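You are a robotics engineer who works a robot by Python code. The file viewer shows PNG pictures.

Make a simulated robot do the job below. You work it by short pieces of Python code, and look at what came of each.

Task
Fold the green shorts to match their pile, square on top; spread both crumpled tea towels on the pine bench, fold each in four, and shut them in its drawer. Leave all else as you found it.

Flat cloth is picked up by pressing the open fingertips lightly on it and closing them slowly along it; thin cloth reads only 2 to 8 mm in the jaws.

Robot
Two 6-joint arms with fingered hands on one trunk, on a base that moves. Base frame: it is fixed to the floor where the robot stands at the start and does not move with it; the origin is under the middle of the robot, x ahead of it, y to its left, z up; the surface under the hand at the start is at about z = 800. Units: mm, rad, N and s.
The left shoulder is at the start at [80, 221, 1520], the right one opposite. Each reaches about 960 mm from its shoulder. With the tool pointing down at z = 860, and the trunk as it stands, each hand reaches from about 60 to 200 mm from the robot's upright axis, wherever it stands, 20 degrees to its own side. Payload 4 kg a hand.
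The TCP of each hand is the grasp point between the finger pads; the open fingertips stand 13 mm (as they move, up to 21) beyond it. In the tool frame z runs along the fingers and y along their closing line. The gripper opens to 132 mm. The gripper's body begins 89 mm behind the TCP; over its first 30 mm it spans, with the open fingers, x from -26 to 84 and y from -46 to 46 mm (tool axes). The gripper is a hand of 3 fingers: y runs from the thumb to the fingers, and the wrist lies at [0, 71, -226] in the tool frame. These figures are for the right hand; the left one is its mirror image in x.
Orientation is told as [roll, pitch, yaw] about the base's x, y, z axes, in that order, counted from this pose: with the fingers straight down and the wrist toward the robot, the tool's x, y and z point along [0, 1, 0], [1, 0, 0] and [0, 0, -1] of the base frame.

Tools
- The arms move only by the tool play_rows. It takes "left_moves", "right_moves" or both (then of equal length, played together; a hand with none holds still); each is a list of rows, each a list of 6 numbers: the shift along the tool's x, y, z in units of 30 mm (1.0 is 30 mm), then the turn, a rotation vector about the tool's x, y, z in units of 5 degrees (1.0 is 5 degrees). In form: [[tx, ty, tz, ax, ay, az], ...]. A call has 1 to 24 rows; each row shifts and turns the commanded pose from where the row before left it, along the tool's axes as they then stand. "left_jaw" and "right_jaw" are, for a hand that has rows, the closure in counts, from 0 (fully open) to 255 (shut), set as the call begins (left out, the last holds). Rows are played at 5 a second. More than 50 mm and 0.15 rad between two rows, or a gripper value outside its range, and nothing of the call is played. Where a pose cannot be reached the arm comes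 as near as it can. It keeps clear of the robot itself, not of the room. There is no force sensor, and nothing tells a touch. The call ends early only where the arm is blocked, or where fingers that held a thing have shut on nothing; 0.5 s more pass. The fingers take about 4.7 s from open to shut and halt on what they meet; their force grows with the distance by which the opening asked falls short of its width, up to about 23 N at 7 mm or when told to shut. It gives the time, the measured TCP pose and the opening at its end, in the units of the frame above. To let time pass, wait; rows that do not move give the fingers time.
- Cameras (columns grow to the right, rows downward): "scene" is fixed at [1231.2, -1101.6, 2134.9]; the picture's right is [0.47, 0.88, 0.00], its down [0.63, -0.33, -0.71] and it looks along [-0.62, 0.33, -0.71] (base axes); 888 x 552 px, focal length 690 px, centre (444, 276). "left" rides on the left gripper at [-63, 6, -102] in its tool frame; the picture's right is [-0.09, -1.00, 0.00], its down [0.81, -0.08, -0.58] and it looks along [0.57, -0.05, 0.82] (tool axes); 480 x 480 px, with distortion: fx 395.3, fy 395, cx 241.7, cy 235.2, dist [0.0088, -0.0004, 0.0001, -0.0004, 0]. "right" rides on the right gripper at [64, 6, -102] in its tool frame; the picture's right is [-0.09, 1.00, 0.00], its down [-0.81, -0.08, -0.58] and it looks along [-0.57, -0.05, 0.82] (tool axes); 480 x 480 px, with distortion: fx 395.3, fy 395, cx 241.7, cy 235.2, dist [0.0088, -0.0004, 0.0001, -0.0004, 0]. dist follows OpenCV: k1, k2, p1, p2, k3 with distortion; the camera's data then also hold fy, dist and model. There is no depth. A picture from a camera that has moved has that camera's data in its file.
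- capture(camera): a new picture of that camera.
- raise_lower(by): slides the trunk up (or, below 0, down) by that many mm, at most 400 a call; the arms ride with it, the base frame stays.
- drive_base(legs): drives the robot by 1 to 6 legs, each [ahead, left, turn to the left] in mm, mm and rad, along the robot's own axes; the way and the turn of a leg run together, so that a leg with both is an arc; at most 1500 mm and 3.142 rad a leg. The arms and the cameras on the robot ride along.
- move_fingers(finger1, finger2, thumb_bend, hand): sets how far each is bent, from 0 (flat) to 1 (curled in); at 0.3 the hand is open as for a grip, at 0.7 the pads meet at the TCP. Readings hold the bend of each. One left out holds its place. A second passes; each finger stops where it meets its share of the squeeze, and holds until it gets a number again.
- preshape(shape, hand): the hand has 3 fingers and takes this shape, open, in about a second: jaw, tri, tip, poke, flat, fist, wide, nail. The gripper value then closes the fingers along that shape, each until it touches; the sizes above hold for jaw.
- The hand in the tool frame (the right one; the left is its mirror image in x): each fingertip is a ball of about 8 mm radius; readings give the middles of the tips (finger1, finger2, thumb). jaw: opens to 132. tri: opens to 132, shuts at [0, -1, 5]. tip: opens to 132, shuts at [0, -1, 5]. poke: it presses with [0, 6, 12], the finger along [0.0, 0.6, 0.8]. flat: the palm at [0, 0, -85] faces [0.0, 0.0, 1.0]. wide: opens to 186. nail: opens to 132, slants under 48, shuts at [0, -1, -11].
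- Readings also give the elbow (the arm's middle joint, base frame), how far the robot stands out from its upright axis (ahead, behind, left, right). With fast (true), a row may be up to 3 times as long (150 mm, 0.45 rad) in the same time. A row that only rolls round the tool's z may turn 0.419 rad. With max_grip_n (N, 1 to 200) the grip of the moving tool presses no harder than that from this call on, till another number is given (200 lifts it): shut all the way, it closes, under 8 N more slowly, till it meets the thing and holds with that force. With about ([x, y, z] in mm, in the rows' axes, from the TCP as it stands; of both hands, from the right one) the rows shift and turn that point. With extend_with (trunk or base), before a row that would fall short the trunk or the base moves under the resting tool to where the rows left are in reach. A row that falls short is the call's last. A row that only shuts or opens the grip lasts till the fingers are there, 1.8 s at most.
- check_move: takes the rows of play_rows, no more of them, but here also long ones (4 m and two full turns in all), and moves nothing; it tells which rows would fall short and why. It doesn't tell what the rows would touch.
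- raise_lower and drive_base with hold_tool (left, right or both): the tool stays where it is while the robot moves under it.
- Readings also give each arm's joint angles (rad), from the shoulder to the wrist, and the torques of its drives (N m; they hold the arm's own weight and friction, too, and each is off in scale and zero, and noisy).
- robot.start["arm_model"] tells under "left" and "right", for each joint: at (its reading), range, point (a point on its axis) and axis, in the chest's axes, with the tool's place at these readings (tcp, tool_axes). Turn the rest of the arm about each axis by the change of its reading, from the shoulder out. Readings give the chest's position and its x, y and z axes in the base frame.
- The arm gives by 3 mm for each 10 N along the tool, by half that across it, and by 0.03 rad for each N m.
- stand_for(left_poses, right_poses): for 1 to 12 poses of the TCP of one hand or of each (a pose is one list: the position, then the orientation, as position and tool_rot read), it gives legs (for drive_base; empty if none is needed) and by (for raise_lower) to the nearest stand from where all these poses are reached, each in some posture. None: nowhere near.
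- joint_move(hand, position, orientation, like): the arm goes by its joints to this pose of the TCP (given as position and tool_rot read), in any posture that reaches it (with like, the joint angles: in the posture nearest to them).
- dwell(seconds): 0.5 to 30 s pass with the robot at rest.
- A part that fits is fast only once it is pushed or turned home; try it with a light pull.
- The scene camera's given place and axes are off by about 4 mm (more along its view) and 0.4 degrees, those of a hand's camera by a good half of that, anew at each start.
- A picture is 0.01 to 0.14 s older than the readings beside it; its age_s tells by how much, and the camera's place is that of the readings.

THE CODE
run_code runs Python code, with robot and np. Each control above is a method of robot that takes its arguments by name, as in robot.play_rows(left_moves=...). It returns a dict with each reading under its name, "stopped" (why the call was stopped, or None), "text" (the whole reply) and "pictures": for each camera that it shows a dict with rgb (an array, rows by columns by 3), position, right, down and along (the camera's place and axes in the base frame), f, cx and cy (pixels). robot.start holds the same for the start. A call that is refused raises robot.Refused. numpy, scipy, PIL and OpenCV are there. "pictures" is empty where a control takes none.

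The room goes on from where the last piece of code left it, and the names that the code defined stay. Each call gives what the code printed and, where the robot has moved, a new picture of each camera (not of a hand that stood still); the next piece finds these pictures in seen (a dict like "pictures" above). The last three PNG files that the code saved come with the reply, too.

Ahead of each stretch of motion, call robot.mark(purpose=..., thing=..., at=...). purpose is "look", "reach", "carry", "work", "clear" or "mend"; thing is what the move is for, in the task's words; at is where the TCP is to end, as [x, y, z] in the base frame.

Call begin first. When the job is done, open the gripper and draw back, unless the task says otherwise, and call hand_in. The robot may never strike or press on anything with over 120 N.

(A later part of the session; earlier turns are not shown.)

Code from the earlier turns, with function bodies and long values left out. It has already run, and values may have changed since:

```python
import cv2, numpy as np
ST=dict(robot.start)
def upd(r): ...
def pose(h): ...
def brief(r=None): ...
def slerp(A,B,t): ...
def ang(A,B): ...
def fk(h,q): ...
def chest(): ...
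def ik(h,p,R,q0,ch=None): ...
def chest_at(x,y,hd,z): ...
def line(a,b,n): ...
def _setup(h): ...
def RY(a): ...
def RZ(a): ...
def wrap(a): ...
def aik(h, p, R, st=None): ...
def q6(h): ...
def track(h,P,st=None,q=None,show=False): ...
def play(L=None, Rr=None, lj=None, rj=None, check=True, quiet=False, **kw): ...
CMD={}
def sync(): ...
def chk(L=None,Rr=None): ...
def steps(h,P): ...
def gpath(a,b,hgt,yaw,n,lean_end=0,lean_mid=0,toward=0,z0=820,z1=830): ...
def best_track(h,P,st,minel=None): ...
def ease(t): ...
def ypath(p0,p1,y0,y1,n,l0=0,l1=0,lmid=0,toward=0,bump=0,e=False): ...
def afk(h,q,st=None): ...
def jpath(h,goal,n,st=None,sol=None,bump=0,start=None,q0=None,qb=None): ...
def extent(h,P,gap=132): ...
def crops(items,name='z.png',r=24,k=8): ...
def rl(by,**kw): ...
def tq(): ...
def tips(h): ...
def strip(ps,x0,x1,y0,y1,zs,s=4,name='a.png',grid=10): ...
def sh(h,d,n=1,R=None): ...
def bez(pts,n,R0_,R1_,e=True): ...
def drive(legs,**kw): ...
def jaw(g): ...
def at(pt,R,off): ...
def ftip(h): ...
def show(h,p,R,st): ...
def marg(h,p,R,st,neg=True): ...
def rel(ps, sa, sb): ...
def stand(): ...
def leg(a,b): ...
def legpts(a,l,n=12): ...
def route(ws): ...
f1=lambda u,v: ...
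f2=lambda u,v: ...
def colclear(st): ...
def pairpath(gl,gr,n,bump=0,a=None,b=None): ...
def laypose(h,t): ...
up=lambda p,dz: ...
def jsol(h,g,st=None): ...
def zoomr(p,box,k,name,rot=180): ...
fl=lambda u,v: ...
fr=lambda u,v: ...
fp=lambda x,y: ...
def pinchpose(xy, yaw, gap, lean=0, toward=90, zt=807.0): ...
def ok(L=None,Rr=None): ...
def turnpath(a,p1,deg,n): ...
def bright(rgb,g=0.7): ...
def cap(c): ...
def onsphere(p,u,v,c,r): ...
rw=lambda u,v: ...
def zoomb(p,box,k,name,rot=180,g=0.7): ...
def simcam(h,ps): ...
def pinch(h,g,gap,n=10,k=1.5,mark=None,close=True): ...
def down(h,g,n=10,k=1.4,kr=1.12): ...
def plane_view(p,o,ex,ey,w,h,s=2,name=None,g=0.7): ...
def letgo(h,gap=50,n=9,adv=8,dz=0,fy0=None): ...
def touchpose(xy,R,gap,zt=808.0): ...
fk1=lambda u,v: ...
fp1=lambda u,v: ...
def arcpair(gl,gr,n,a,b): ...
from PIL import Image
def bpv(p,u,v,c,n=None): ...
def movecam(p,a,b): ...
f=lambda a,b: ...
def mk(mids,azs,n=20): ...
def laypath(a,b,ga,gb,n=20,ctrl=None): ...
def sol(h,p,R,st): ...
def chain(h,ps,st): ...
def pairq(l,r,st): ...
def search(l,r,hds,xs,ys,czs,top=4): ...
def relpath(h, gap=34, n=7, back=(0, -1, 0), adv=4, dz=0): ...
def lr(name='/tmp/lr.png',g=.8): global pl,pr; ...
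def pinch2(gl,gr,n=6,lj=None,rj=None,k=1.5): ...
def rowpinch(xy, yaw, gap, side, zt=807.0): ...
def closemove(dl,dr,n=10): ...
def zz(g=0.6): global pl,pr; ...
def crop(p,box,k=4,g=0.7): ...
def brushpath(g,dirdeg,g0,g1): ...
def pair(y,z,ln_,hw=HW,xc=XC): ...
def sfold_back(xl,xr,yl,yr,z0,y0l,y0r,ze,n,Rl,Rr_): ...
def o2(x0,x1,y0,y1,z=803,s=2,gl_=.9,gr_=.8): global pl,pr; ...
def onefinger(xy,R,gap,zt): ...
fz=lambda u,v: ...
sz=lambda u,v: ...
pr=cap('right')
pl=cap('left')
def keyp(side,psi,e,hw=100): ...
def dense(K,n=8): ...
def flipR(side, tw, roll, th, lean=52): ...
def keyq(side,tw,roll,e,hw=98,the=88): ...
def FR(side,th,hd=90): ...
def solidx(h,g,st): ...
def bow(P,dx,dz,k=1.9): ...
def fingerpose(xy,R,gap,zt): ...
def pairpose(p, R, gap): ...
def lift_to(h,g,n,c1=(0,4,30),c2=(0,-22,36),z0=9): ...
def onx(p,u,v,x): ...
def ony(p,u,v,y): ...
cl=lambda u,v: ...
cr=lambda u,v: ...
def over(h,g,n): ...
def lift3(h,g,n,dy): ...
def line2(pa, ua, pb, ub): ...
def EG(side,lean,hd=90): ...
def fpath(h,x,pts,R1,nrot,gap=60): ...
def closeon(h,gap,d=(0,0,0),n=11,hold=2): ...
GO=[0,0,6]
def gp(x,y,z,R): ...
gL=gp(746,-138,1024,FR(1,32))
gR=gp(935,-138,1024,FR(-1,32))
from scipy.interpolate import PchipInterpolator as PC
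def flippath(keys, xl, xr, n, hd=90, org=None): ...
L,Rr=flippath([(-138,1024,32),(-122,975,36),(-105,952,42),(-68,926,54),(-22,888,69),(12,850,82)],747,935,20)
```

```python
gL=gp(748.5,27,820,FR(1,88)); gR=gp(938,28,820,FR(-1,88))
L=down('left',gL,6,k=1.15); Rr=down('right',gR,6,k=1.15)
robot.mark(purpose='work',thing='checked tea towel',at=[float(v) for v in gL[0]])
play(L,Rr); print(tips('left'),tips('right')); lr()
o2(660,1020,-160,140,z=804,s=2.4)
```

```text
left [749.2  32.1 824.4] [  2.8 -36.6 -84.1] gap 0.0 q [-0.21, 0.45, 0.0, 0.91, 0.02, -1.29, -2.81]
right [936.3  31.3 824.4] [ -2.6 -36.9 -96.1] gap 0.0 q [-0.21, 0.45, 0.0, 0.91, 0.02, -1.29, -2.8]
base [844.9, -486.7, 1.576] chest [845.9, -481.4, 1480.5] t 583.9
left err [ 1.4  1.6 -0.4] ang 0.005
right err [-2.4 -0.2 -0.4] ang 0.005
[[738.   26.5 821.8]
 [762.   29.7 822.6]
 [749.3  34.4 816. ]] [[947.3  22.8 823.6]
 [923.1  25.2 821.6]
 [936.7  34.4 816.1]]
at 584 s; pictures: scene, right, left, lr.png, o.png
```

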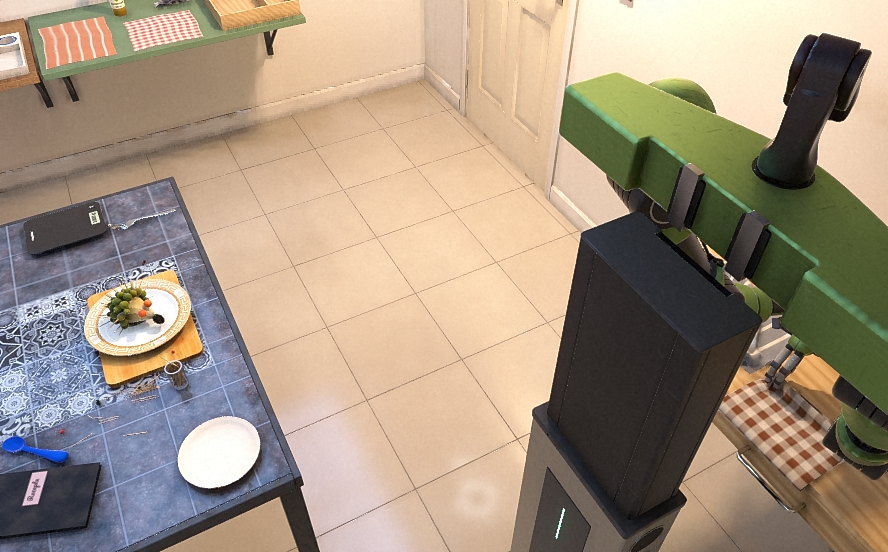

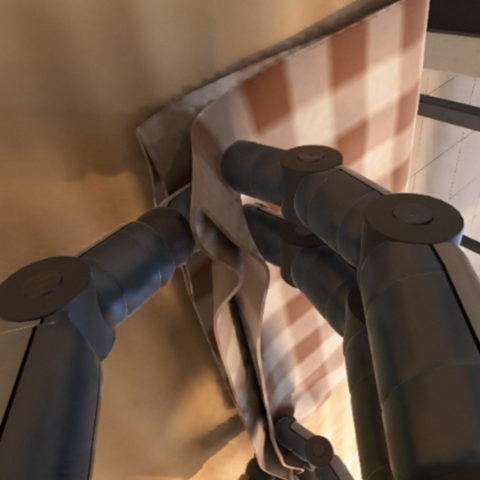

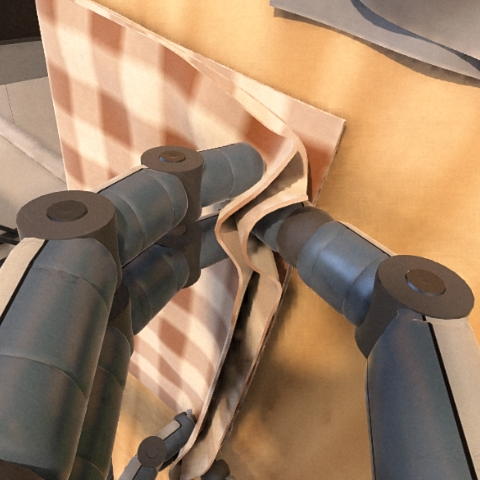

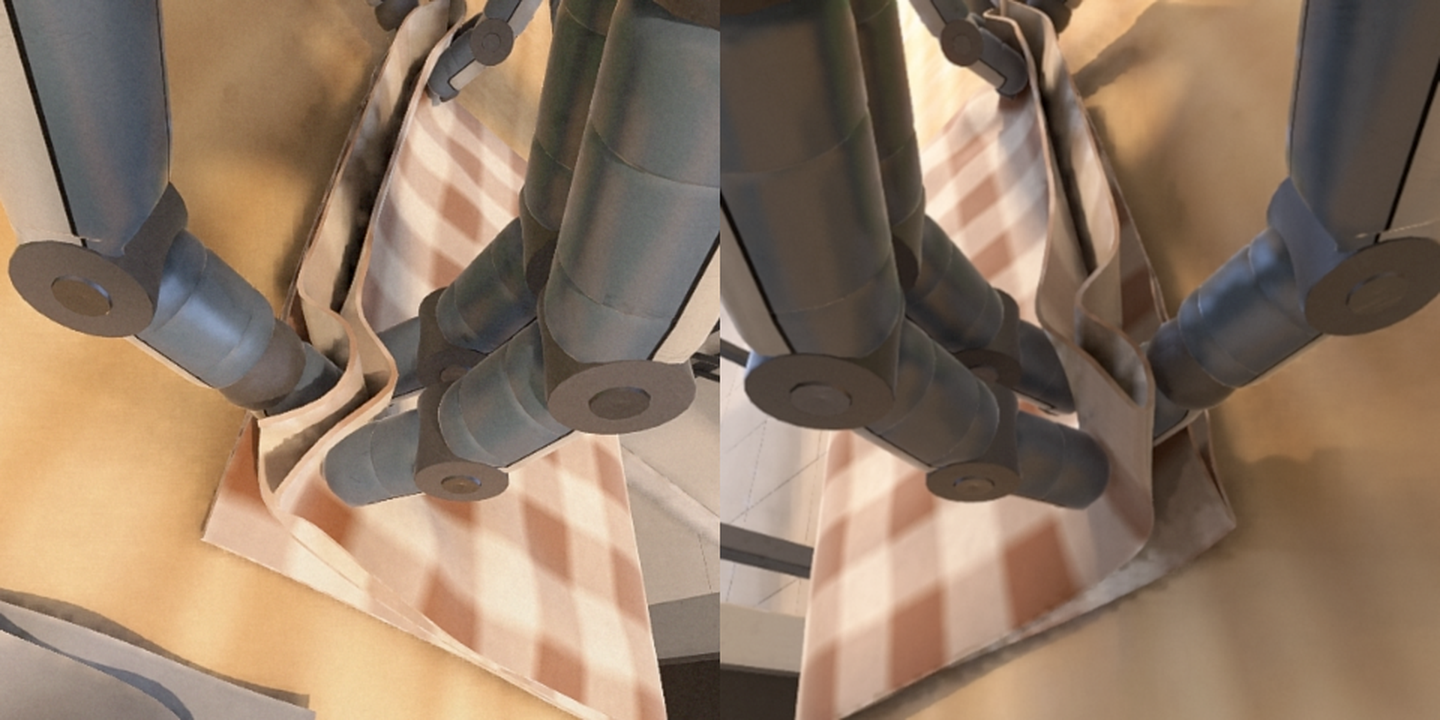

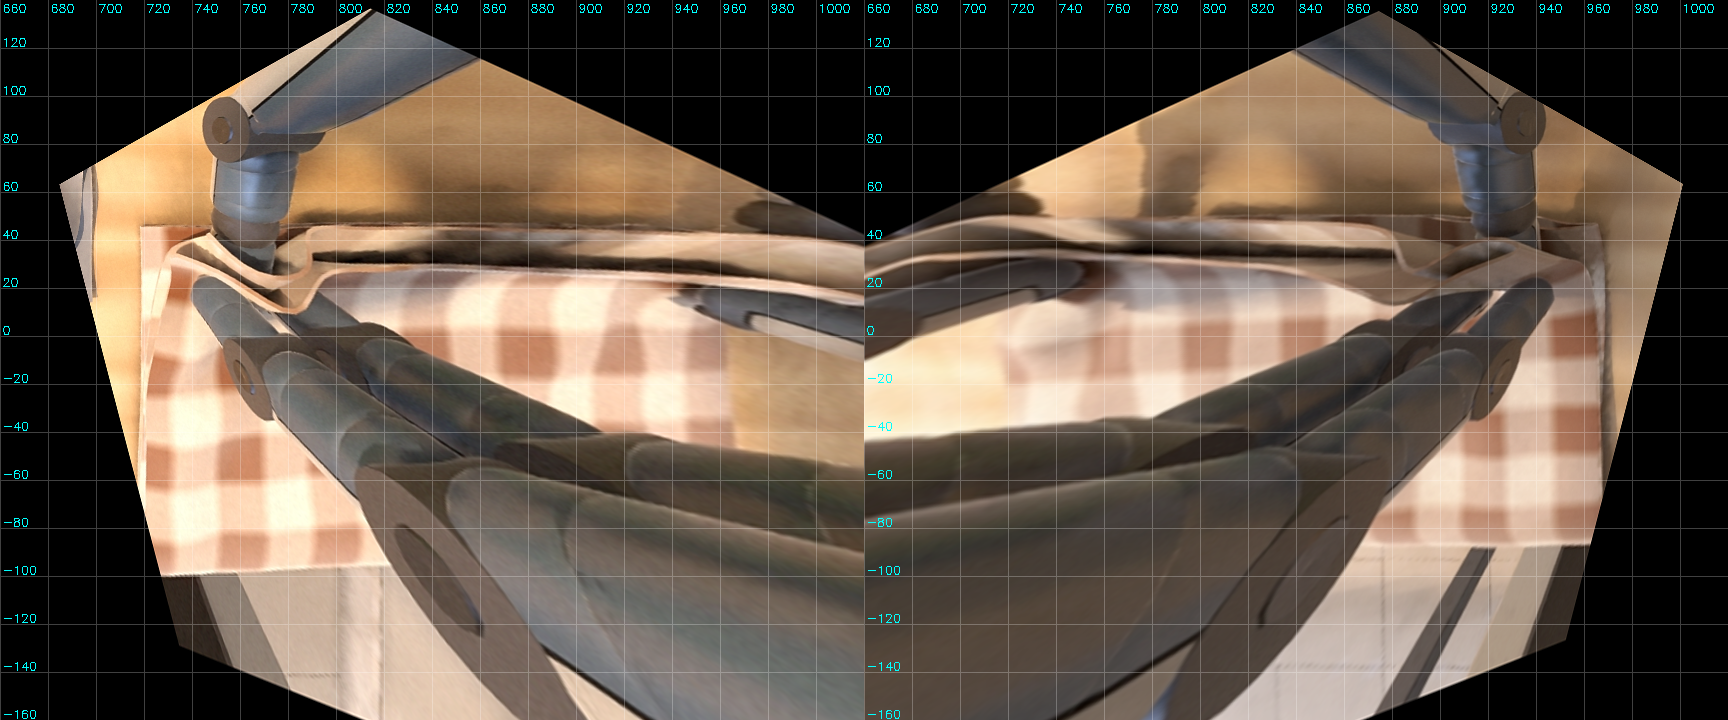

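```python
L=relpath('left',gap=44,n=8,back=(0,1,0),adv=3.4); Rr=relpath('right',gap=44,n=8,back=(0,1,0),adv=3.4)
L+=[(L[-1][0]+d,L[-1][1]) for d in([0,3,5],[0,4,16],[0,0,32])]; Rr+=[(Rr[-1][0]+d,Rr[-1][1]) for d in([0,3,5],[0,4,16],[0,0,32])]
if ok(L,Rr):
    robot.mark(purpose='clear',thing='checked tea towel',at=[float(v) for v in L[-1][0]])
    play(L,Rr,lj=jaw(44),rj=jaw(44)); lr()
    o2(660,1020,-160,140,z=806,s=2.4)
    ps=cap('scene'); Image.fromarray(crop(ps,(690,340,870,520),k=6,g=0.7)).save('/tmp/z2.png')
```

```text
left [749.9  40.8 869.8] [  2.5 -36.5 -83.9] gap 43.7 q [-0.21, 0.44, 0.0, 1.07, 0.01, -1.43, -2.81]
right [935.2  40.7 870. ] [ -2.3 -36.8 -96.2] gap 44.6 q [-0.21, 0.44, 0.0, 1.06, 0.01, -1.43, -2.79]
base [844.9, -486.7, 1.576] chest [845.8, -481.2, 1480.5] t 587.6
left err [ 0.1  0.6 -0.1] ang 0.004
right err [-1.5 -0.5  0.1] ang 0.006
at 588 s; pictures: scene, right, left, lr.png, o.png, z2.png
```

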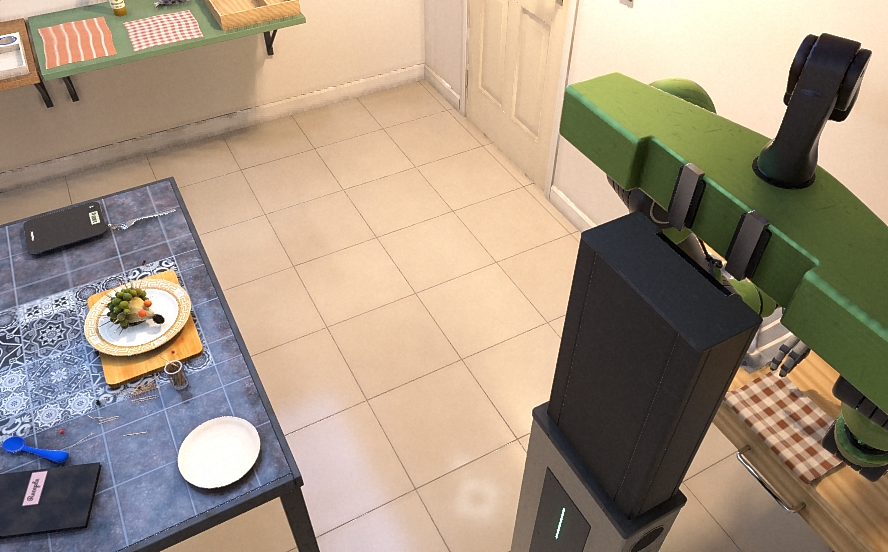

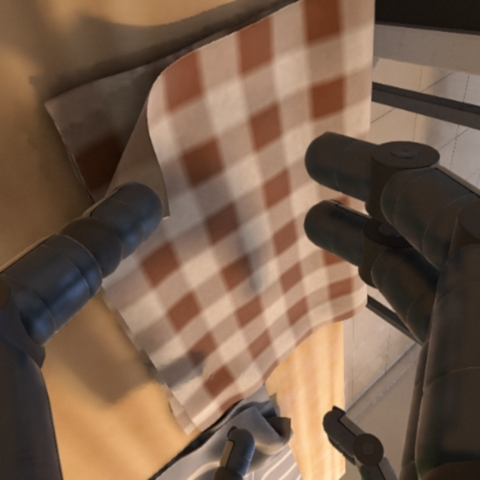

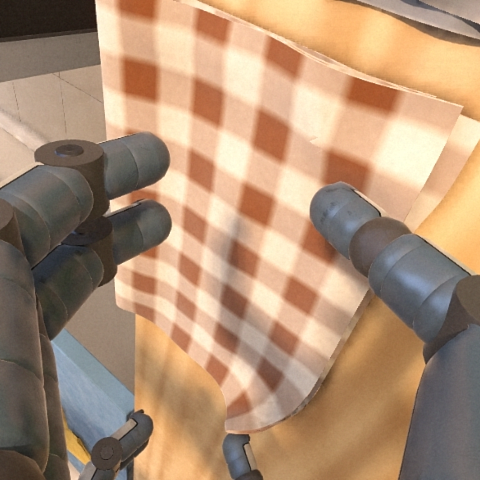

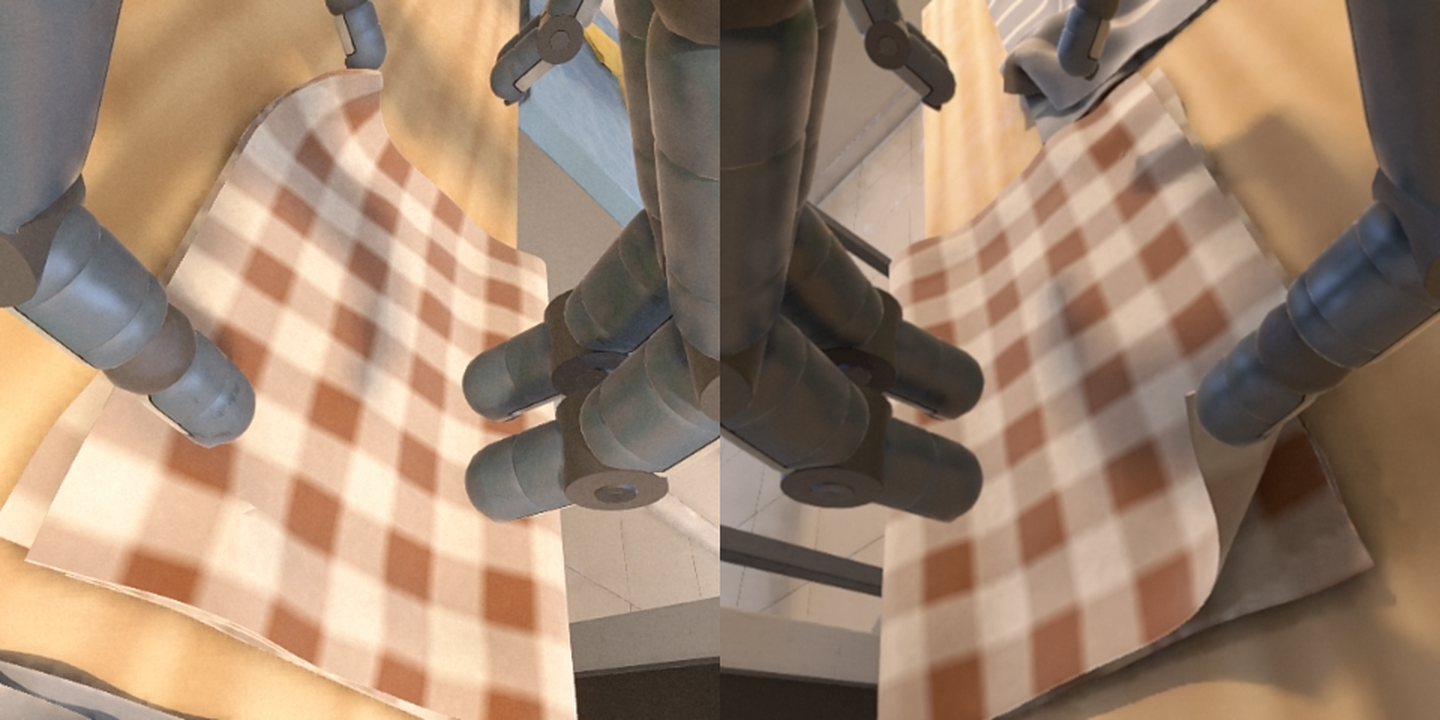

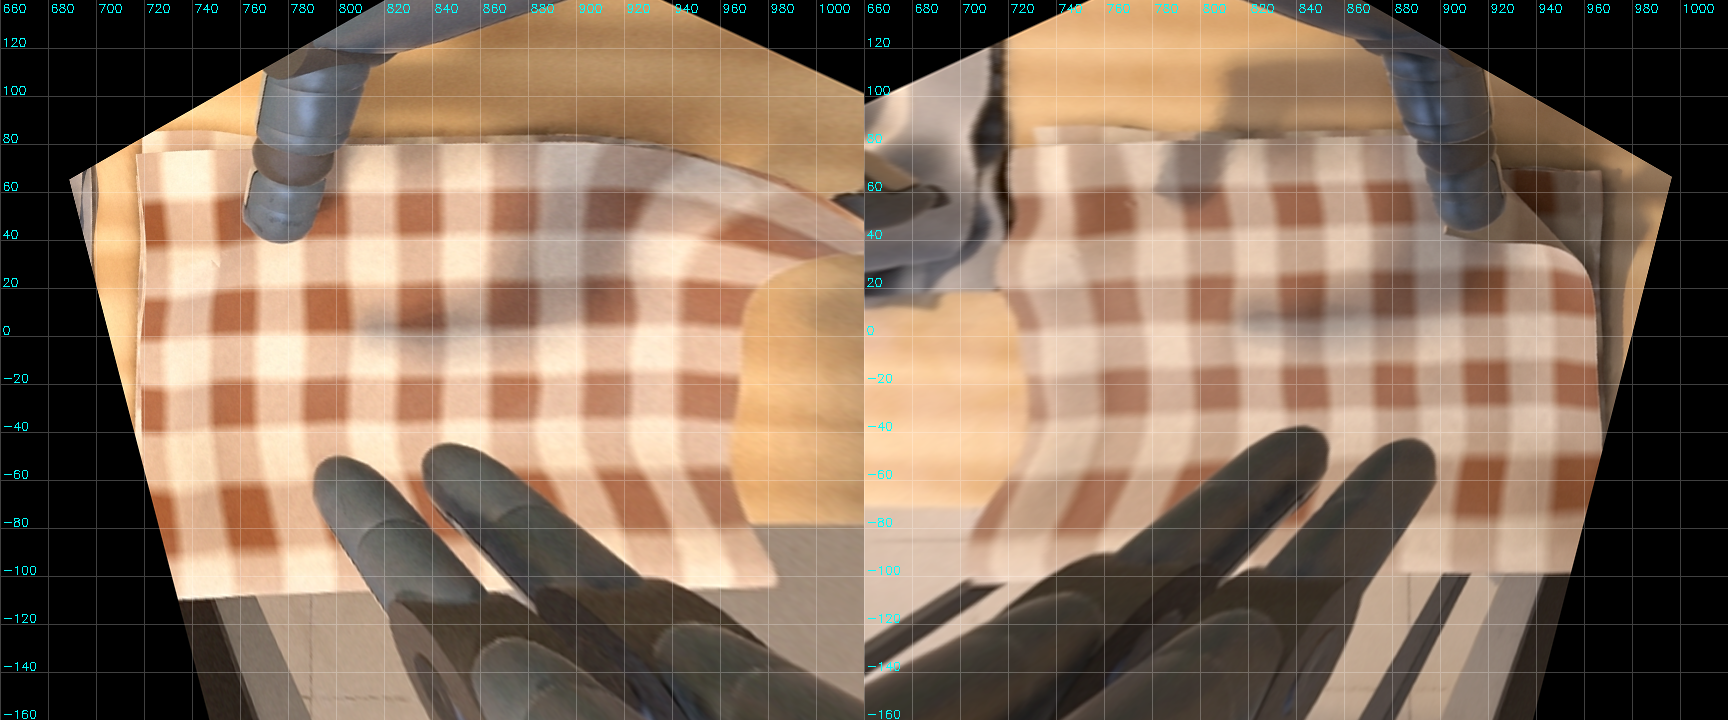

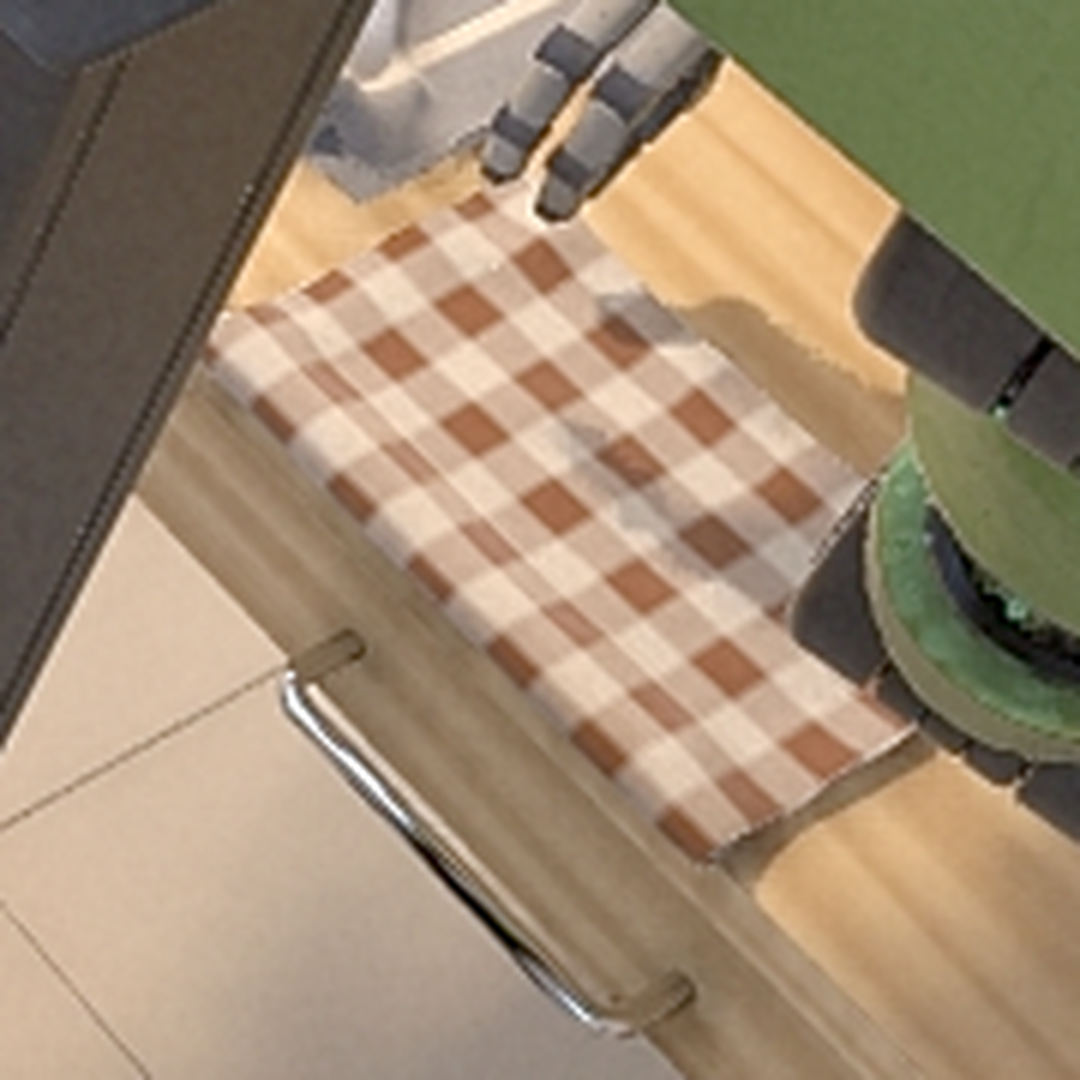

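```python
print(tips('right'))
a=CMD['right']; R2=FR(-1,82)
g=at([958,96,830],R2,[0,-30.5,4.5])
Rr=bez([a[0],a[0]+[12,16,-2],g[0]],6,a[1],R2)
print(track('right',Rr))
if ok(Rr=Rr):
    robot.mark(purpose='clear',thing='checked tea towel',at=[float(v) for v in g[0]])
    play(Rr=Rr); lr(); o2(660,1020,-160,140,z=806,s=2.4)
```

```text
[[944.   12.6 883.6]
 [920.7  15.8 883.8]
 [938.2  62.3 847.9]]
(np.float64(0.1690853464449691), np.float64(0.034492500219284405), array([-0.2,  0.5,  1. , -0. , -1.3, -2.8]))
left [750.   40.8 869.9] [  2.5 -36.5 -83.9] gap 43.7 q [-0.21, 0.44, 0.0, 1.07, 0.01, -1.43, -2.81]
right [954.8  72.  849.9] [ -3.5 -31.  -95.5] gap 44.6 q [-0.17, 0.46, 0.0, 0.99, 0.0, -1.28, -2.84]
base [844.9, -486.7, 1.576] chest [845.9, -481.1, 1480.5] t 589.3
right err [-1.  -0.2  0.5] ang 0.007
at 589 s; pictures: scene, right, lr.png, o.png
```

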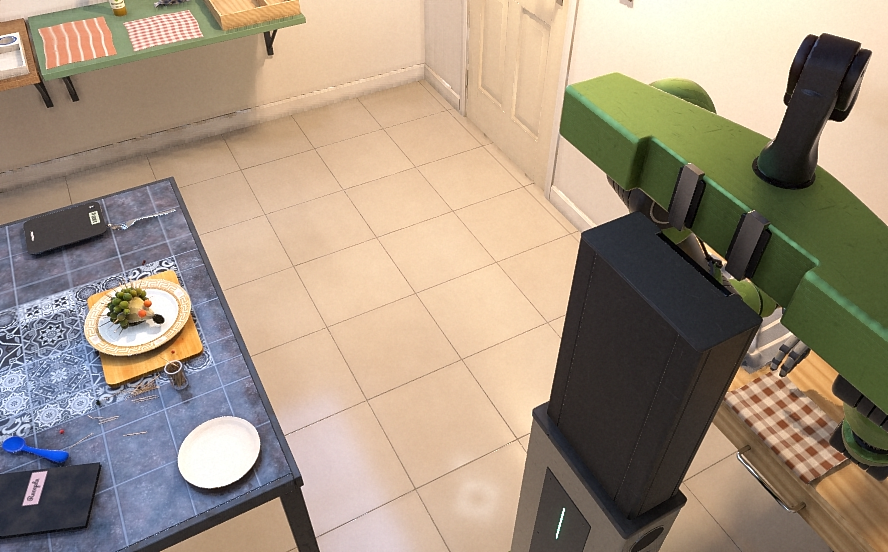

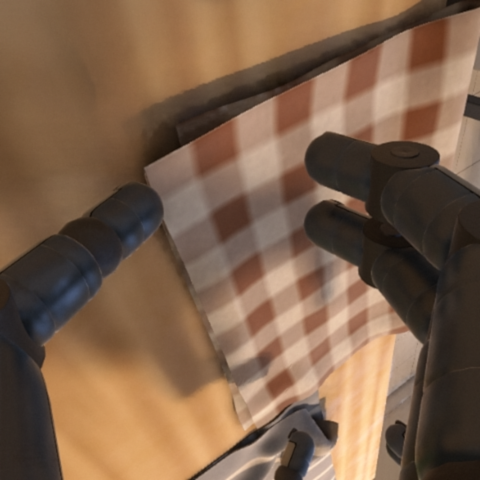

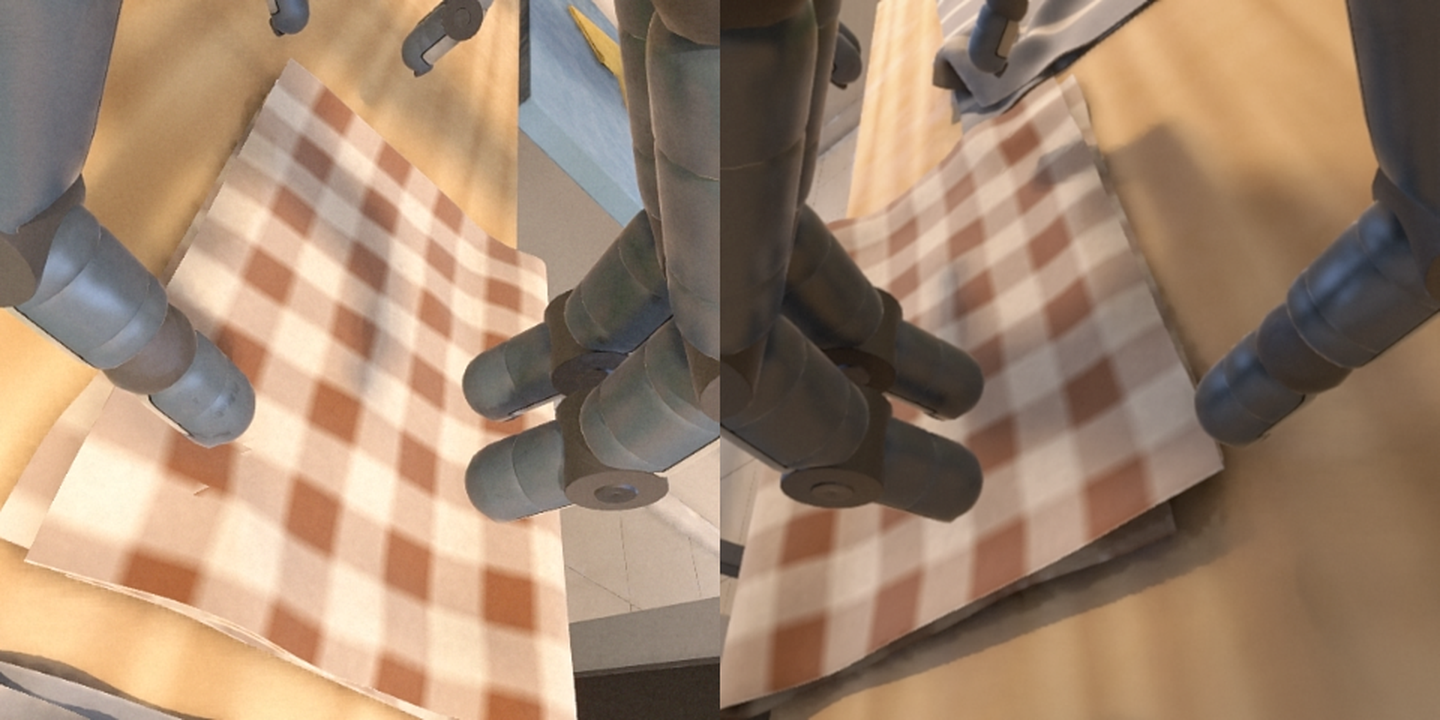

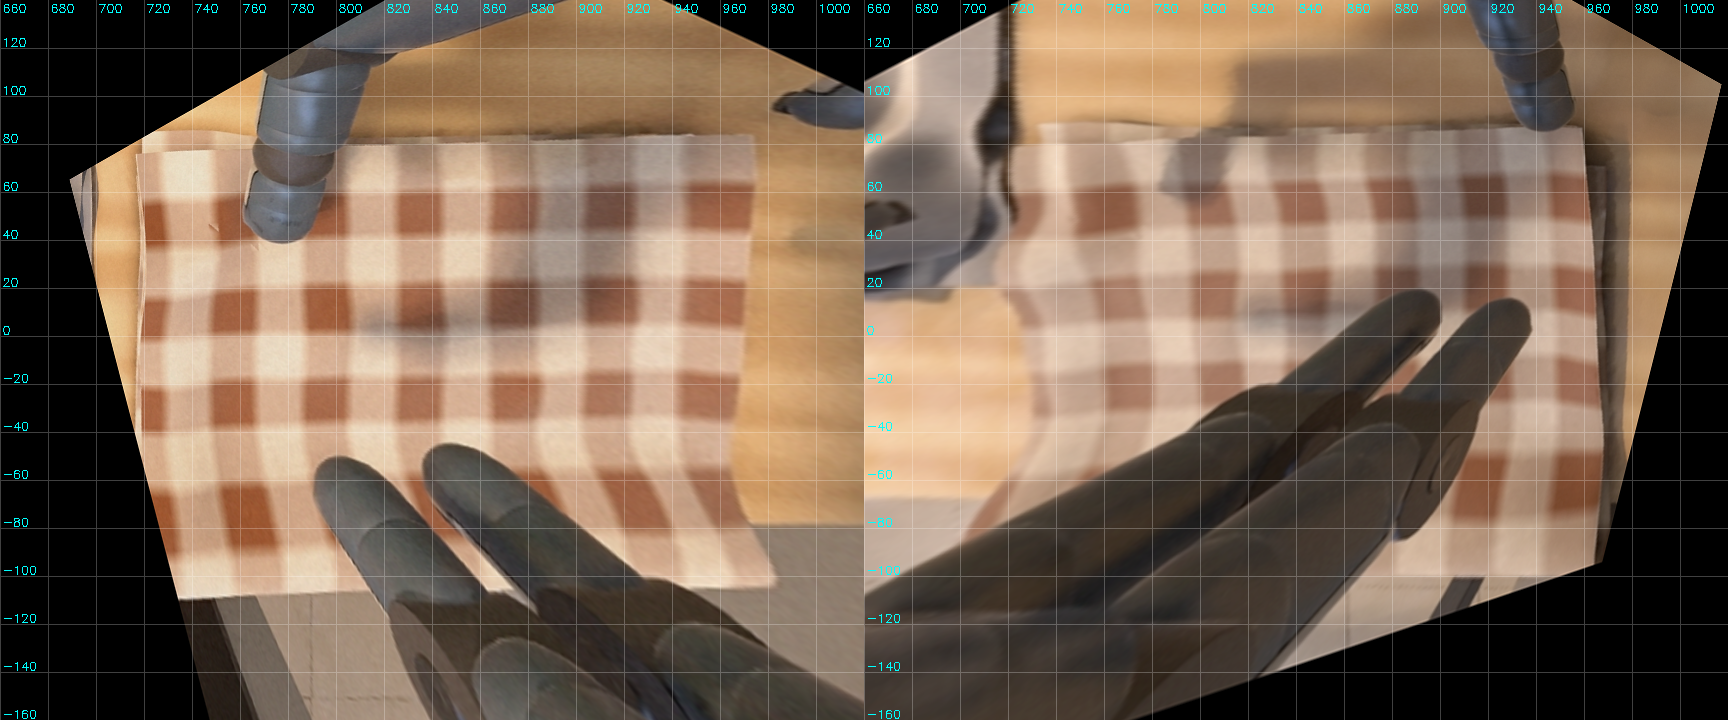

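```python
st=stand()
for cz in(1420,1395,1370):
    for ln in(62,70):
        R=EG(-1,ln); s=(st[0],st[1],90,cz)
        print(cz,ln,[ (np.round(sol('right',*at([915,y,723],R,[0,0,-9]),s)[0],1).tolist(),round(sol('right',*at([915,y,723],R,[0,0,-9]),s)[1],2)) for y in(-112,-170,-230)])
for cz in(1480,1440,1400):
  for by in(-560,-640,-720):
    s=(770,by,90,cz); print(cz,by,[round(sol('left',*gp(676,y,z,FR(1,th)),s)[1],2) for y,z,th in((-97,800,-4),(-200,760,15),(-270,712,25),(-100,900,30))])
s=(-132,125,0,1480)
for f,z,th in((150,815,25),(-15,790,-15),(-50,1024,32),(120,820,88)):
    print('elbow',sol('left',*gp(268+f,220,z,FR(1,th,0)),s)[2].round())
```

```text
1420 62 [([-1.2, -0.2, 0.9, -2.0, -1.5, -0.7], np.float64(0.43)), ([-1.5, -0.2, 0.9, -1.8, -1.7, -0.7], np.float64(0.32)), ([1.3, -0.7, 0.9, 1.9, -1.7, 0.2], np.float64(0.31))]
1420 70 [([-1.2, -0.0, 0.6, -2.1, -1.7, -0.5], np.float64(0.12)), ([-1.5, -0.1, 0.6, -1.8, -1.8, -0.6], np.float64(0.15)), ([1.2, -0.5, 0.6, 1.9, -1.9, 0.1], np.float64(0.12))]
1395 62 [([-1.2, -0.3, 1.1, -2.0, -1.4, -0.7], np.float64(0.59)), ([-1.5, -0.3, 1.1, -1.8, -1.7, -0.8], np.float64(0.34)), ([1.3, -0.8, 1.1, 1.9, -1.7, 0.3], np.float64(0.34))]
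1395 70 [([-1.2, -0.2, 0.9, -2.1, -1.6, -0.6], np.float64(0.36)), ([-1.5, -0.2, 0.9, -1.8, -1.8, -0.7], np.float64(0.19)), ([1.2, -0.6, 0.9, 2.0, -1.8, 0.2], np.float64(0.16))]
1370 62 [([-1.2, -0.3, 1.2, -2.0, -1.4, -0.8], np.float64(0.62)), ([-1.5, -0.3, 1.2, -1.8, -1.7, -0.9], np.float64(0.36)), ([1.3, -0.8, 1.2, 1.9, -1.6, 0.4], np.float64(0.31))]
1370 70 [([-1.2, -0.2, 1.0, -2.1, -1.5, -0.7], np.float64(0.46)), ([-1.5, -0.3, 1.1, -1.9, -1.8, -0.8], np.float64(0.22)), ([1.2, -0.7, 1.0, 2.0, -1.8, 0.3], np.float64(0.2))]
1480 -560 [np.float64(0.48), np.float64(0.71), np.float64(0.68), np.float64(0.62)]
1480 -640 [np.float64(0.29), np.float64(0.85), np.float64(0.8), np.float64(0.54)]
1480 -720 [np.float64(0.14), np.float64(0.71), np.float64(0.85), np.float64(0.45)]
1440 -560 [np.float64(0.56), np.float64(0.65), np.float64(0.62), np.float64(0.5)]
1440 -640 [np.float64(0.38), np.float64(0.78), np.float64(0.73), np.float64(0.46)]
1440 -720 [np.float64(0.23), np.float64(0.96), np.float64(0.89), np.float64(0.38)]
1400 -560 [np.float64(0.65), np.float64(0.59), np.float64(0.56), np.float64(0.39)]
1400 -640 [np.float64(0.49), np.float64(0.73), np.float64(0.67), np.float64(0.4)]
1400 -720 [np.float64(0.35), np.float64(0.91), np.float64(0.83), np.float64(0.33)]
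elbow [ -55.  347. 1103.]
elbow [ -82.  396. 1108.]
elbow [-183.  457. 1144.]
elbow [ 151.  304. 1165.]
at 589 s; pictures: none, as the robot has not moved
```

```python
HO=[0,0,-9]
def pullpath(x,y0,y1,n,l0=62,l1=40):
    return [at([x,y0+(y1-y0)*i/n,723],EG(-1,l0+(l1-l0)*np.clip(((y0-(y0+(y1-y0)*i/n))-50)/200,0,1)),HO) for i in range(n+1)]
for by in(-650,-690,-730):
  for cz in(1390,1360):
    for bx in(800,850):
        s=(bx,by,90,cz); P=pullpath(900,-112,-440,20)
        q=sol('right',*P[0],s)[0]; m,j,qe=track('right',P,s,q); print(by,cz,bx,round(m,2),round(j,2),np.round(q,1),np.round(qe,1),sol('right',*P[-1],s)[2].round())
```

```text
-650 1390 800 -0.07 3.03 [-0.5 -0.   0.9 -2.6 -1.  -0.4] [ 1.1 -1.   1.6 -1.3  1.2 -2.6] [ 763. -705. 1151.]
-650 1390 850 -0.06 0.1 [-0.6  0.1  0.8 -2.4 -1.1 -0.5] [-1.9 -0.4  1.5 -1.2 -1.8 -1. ] [ 787. -675. 1166.]
-650 1360 800 -0.07 3.03 [-0.5 -0.1  1.1 -2.5 -0.9 -0.5] [ 1.1 -1.1  1.7 -1.3  1.1 -2.5] [ 749. -713. 1142.]
-650 1360 850 -0.06 0.1 [-0.6 -0.   1.  -2.4 -1.  -0.6] [-1.9 -0.4  1.6 -1.3 -1.8 -1.1] [ 772. -681. 1159.]
-690 1390 800 0.11 0.14 [-0.4  0.1  0.7 -2.7 -1.  -0.4] [-1.8 -0.5  1.6 -1.3 -1.6 -1. ] [ 739. -665. 1146.]
-690 1390 850 0.15 0.1 [-0.6  0.2  0.6 -2.5 -1.1 -0.4] [-1.7 -0.4  1.5 -1.4 -1.6 -1.1] [1186. -594. 1031.]
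-690 1360 800 0.11 0.14 [-0.4 -0.   1.  -2.6 -0.9 -0.4] [-1.8 -0.6  1.7 -1.3 -1.7 -1.1] [ 723. -668. 1137.]
-690 1360 850 0.16 0.1 [-0.6  0.1  0.9 -2.5 -1.  -0.6] [-1.7 -0.5  1.6 -1.4 -1.6 -1.2] [1200. -592. 1006.]
-730 1390 800 0.09 0.13 [-0.4  0.2  0.5 -2.7 -1.1 -0.3] [-1.4 -0.5  1.6 -1.5 -1.4 -1.1] [1175. -671. 1047.]
-730 1390 850 -0.01 0.25 [-0.5  0.4  0.2 -2.6 -1.2 -0.3] [-1.5 -0.4  1.5 -1.5 -1.4 -1.1] [1187. -661. 1031.]
-730 1360 800 0.19 0.13 [-0.4  0.1  0.8 -2.7 -0.9 -0.4] [-1.4 -0.6  1.7 -1.5 -1.4 -1.2] [1190. -673. 1024.]
-730 1360 850 0.25 0.09 [-0.5  0.2  0.7 -2.5 -1.  -0.5] [-1.5 -0.5  1.6 -1.4 -1.4 -1.2] [1202. -663. 1007.]
at 589 s; pictures: none, as the robot has not moved
```

```python
stD=(815,-730,90,1360); st=stand()
preR=(np.array([895,-168,757.]),EG(-1,62)); trL=(np.array([815-140,-730+420,1360-480.]),FR(1,25))
gR=rel(preR,stD,st); gL=rel(trL,stD,st); print(gR[0],gL[0])
Rr=bez([CMD['right'][0],CMD['right'][0]+[0,10,50],gR[0]+[0,0,20],gR[0]],16,CMD['right'][1],gR[1])
L=bez([CMD['left'][0],CMD['left'][0]+[0,0,70],gL[0]],16,CMD['left'][1],gL[1])
print(track('left',L),track('right',Rr),steps('right',Rr),min(pairq(a,b,st)[2] for a,b in zip(L,Rr)),extent('right',Rr,44))
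print([round((R@np.array([0,30,5])+p)[2]) for p,R in Rr])
```

```text
[923.6  78.2 877.5] [ 704.1  -64.7 1000.5]
(np.float64(0.20448854685303441), np.float64(0.1154738303011833), array([-0.3, -0.5,  2.3, -0.5, -0.7, -2.5])) (np.float64(0.18091794772842285), np.float64(0.35646291218098747), array([-0.5, -0.1,  1.2, -2.4, -0.8, -0.6])) (np.float64(5.637482858490432), np.float64(0.1012628147387486)) 232.01026290827082 (array([ 903., -155.,  824.]), array([1058.,  170., 1096.]))
[860, 860, 861, 862, 864, 866, 868, 870, 871, 872, 870, 867, 862, 857, 852, 849]
at 589 s; pictures: none, as the robot has not moved
```

```python
if ok(L,Rr):
    robot.mark(purpose='reach',thing='drawer handle',at=[895,-168,757])
    r=play(L,Rr,rj=jaw(40))
    if not r['stopped']:
        r=drive(route([(815,-730,90)]))
        if not r['stopped']:
            rl(1360-ST['chest position'][2]); sync(); brief(); lr()
```

```text
left [ 703.6  -64.6 1000.7] [  8.9  25.9 -84.1] gap 43.7 q [-0.34, -0.52, 0.0, 2.3, -0.45, -0.69, -2.51]
right [922.   77.9 877.3] [  0.5  61.7 -89.3] gap 38.9 q [-0.52, -0.11, 0.0, 1.24, -2.42, -0.82, -0.66]
base [844.9, -486.7, 1.576] chest [845.6, -484.2, 1480.5] t 593.2
left err [-0.5  0.1  0.2] ang 0.003
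right err [-1.6 -0.3 -0.2] ang 0.007
[-242.7   31.1   -0. ] clear 243 ymin -730
left [ 672.6 -307.4 1001.3] [  8.9  26.  -84.1] gap 43.7 q [-0.34, -0.52, 0.0, 2.3, -0.45, -0.69, -2.51]
right [ 891.2 -164.7  878.1] [  0.5  61.8 -89.3] gap 38.9 q [-0.52, -0.11, 0.0, 1.24, -2.42, -0.82, -0.66]
base [813.7, -726.3, 1.579] chest [814.7, -727.6, 1480.5] t 595.5
left [ 672.3 -306.2  881.1] [  8.9  25.9 -84.1] gap 43.7 q [-0.34, -0.52, 0.0, 2.31, -0.45, -0.69, -2.51]
right [ 891.2 -163.6  757.8] [  0.5  61.7 -89.3] gap 38.9 q [-0.52, -0.12, 0.0, 1.25, -2.42, -0.82, -0.66]
base [813.7, -726.2, 1.579] chest [814.8, -725.6, 1359.7] t 597.5
at 598 s; pictures: scene, right, left, lr.png
```

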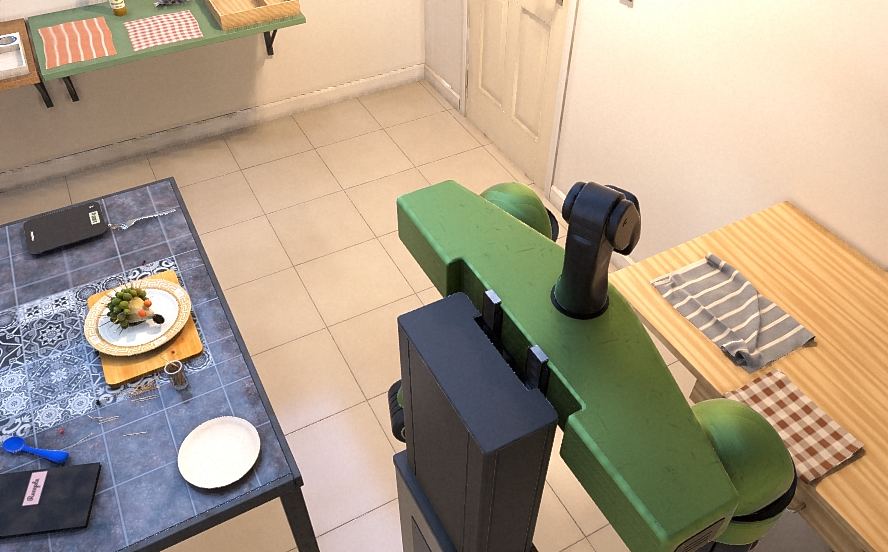

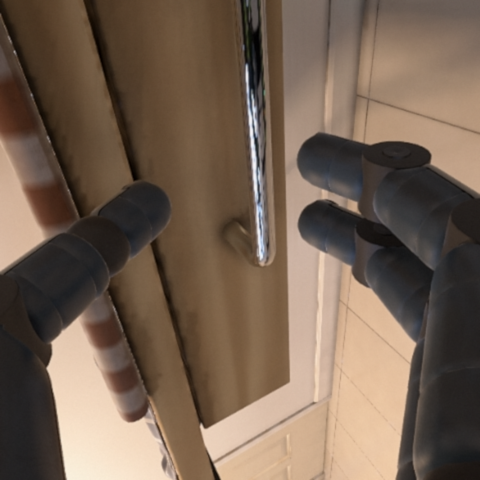

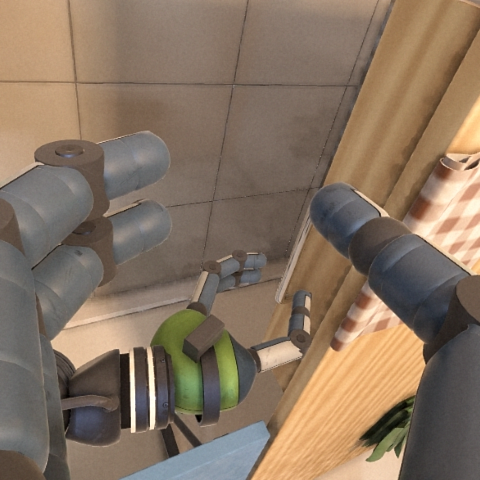

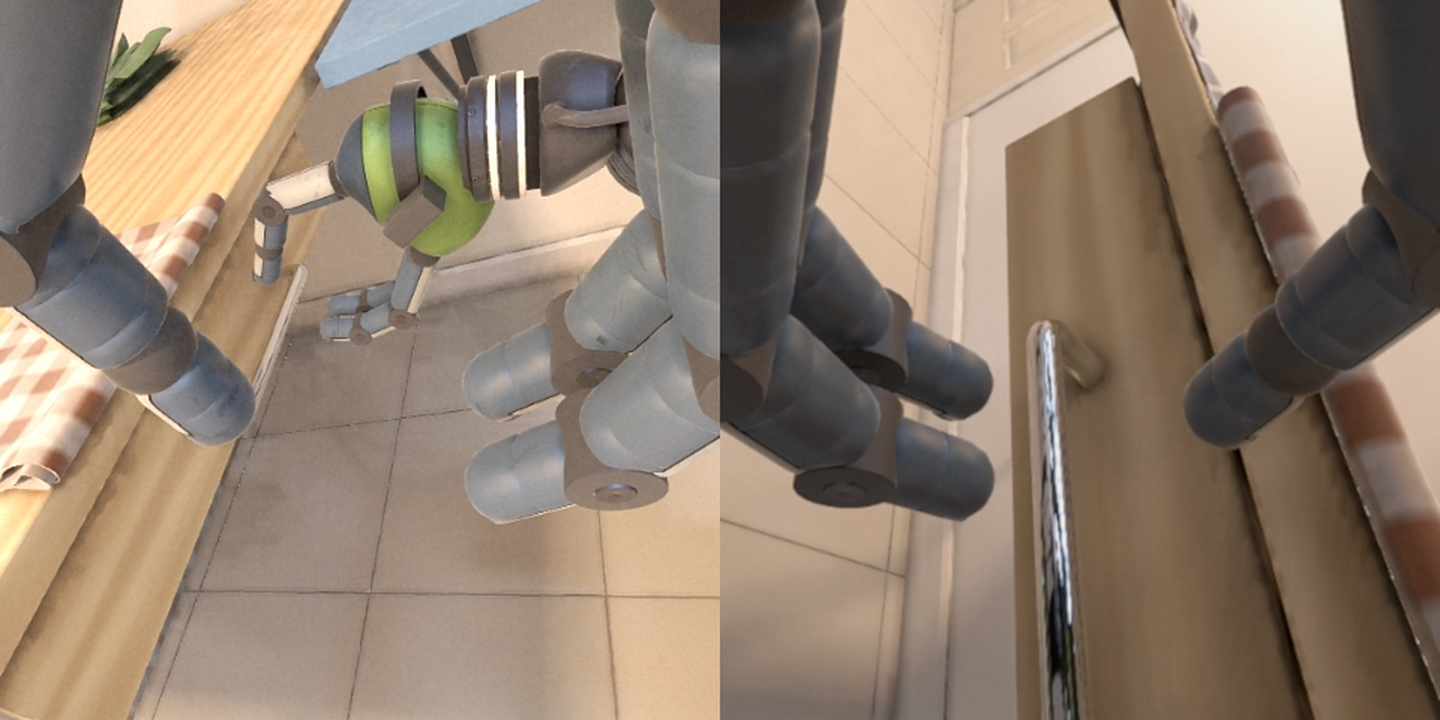

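```python
A,b=line2(pl,[(293,250),(281,294)],pr,[(252,30),(257,130),(261,220)])
yz=np.linalg.lstsq(A,b,rcond=None)[0]; print('bar',yz,A@yz-b)
p,R=pose('right')
for nm,uv,x in(('thumb knuckle',(301,341),p[0]-8),('thumb tip',(301,298),p[0]),('finger knuckle',(211,267),p[0]-20)):
    X=onx(pl,*uv,x); print(nm,X.round(),(R.T@(X-p)).round())
print('packet nose',[onx(pl,*u,719).round().tolist() for u in((440,160),(447,153),(446,168),(462,165))])
Image.fromarray(crop(pl,(400,120,480,220),k=9,g=0.9)).save('/tmp/z.png')
```

```text
bar [-126.4  729.9] [ 2.5 -2.7  0.7  0.2 -0.7]
thumb knuckle [ 883. -178.  827.] [ -8. -54. -45.]
thumb tip [ 891. -145.  780.] [  0. -28.   6.]
finger knuckle [ 871. -227.  733.] [-20.  52. -44.]
packet nose [[719.0, -98.0, 805.0], [719.0, -82.0, 798.0], [719.0, -102.0, 815.0], [719.0, -84.0, 814.0]]
at 598 s; pictures: z.png
```

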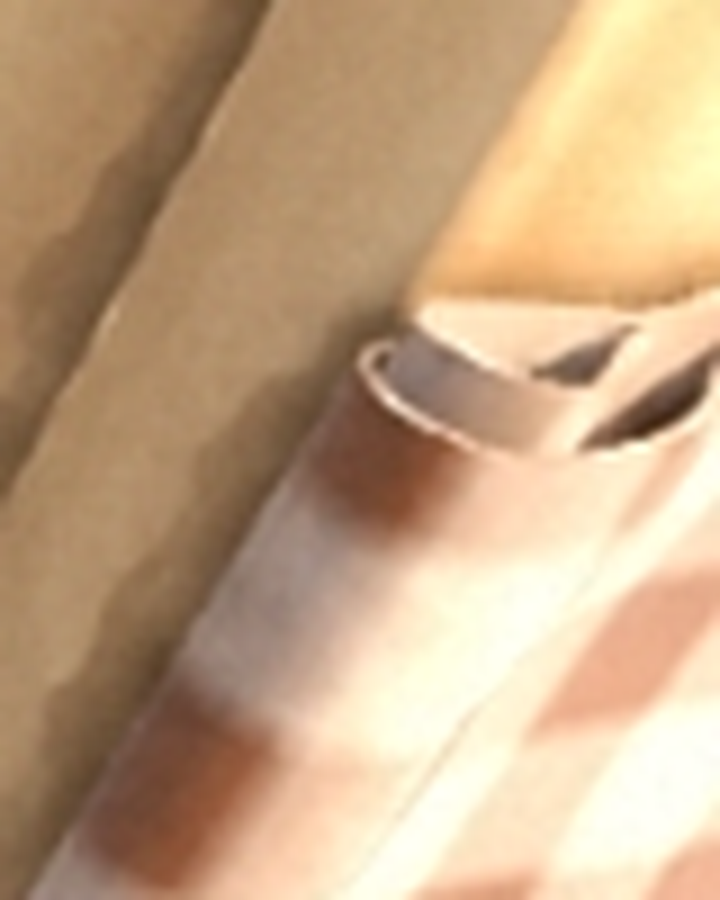

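```python
gH=at([895,-119,726],EG(-1,62),[0,0,-8])
Rr=down('right',gH,7,k=1.0)
Rr=[(CMD['right'][0]+(gH[0]-CMD['right'][0])*ease(i/7),slerp(CMD['right'][1],gH[1],min(1,i/4))) for i in range(1,8)]
print(track('right',Rr))
if ok(Rr=Rr):
    robot.mark(purpose='reach',thing='drawer handle',at=[float(v) for v in gH[0]])
    play(Rr=Rr,quiet=True)
    play(Rr=[gH],rj=255); print(tips('right')); lr()
```

```text
(np.float64(0.26966715792813956), np.float64(0.06541465794751655), array([-0.4,  0.1,  0.9, -2.6, -0.9, -0.5]))
left [ 672.7 -304.9  880.1] [  8.9  25.9 -84.1] gap 43.7 q [-0.34, -0.53, 0.0, 2.31, -0.45, -0.69, -2.5]
right [ 895.7 -106.4  720.2] [ -0.6  62.  -90.2] gap 0.0 q [-0.42, 0.1, 0.0, 0.87, -2.61, -0.91, -0.44]
base [813.7, -726.0, 1.579] chest [814.7, -722.6, 1359.7] t 602.2
right err [ 0.7  5.5 -2. ] ang 0.007
[[ 908.3 -105.3  713.5]
 [ 883.4 -105.6  713.9]
 [ 895.6 -102.3  723.4]]
at 602 s; pictures: scene, right, lr.png
```

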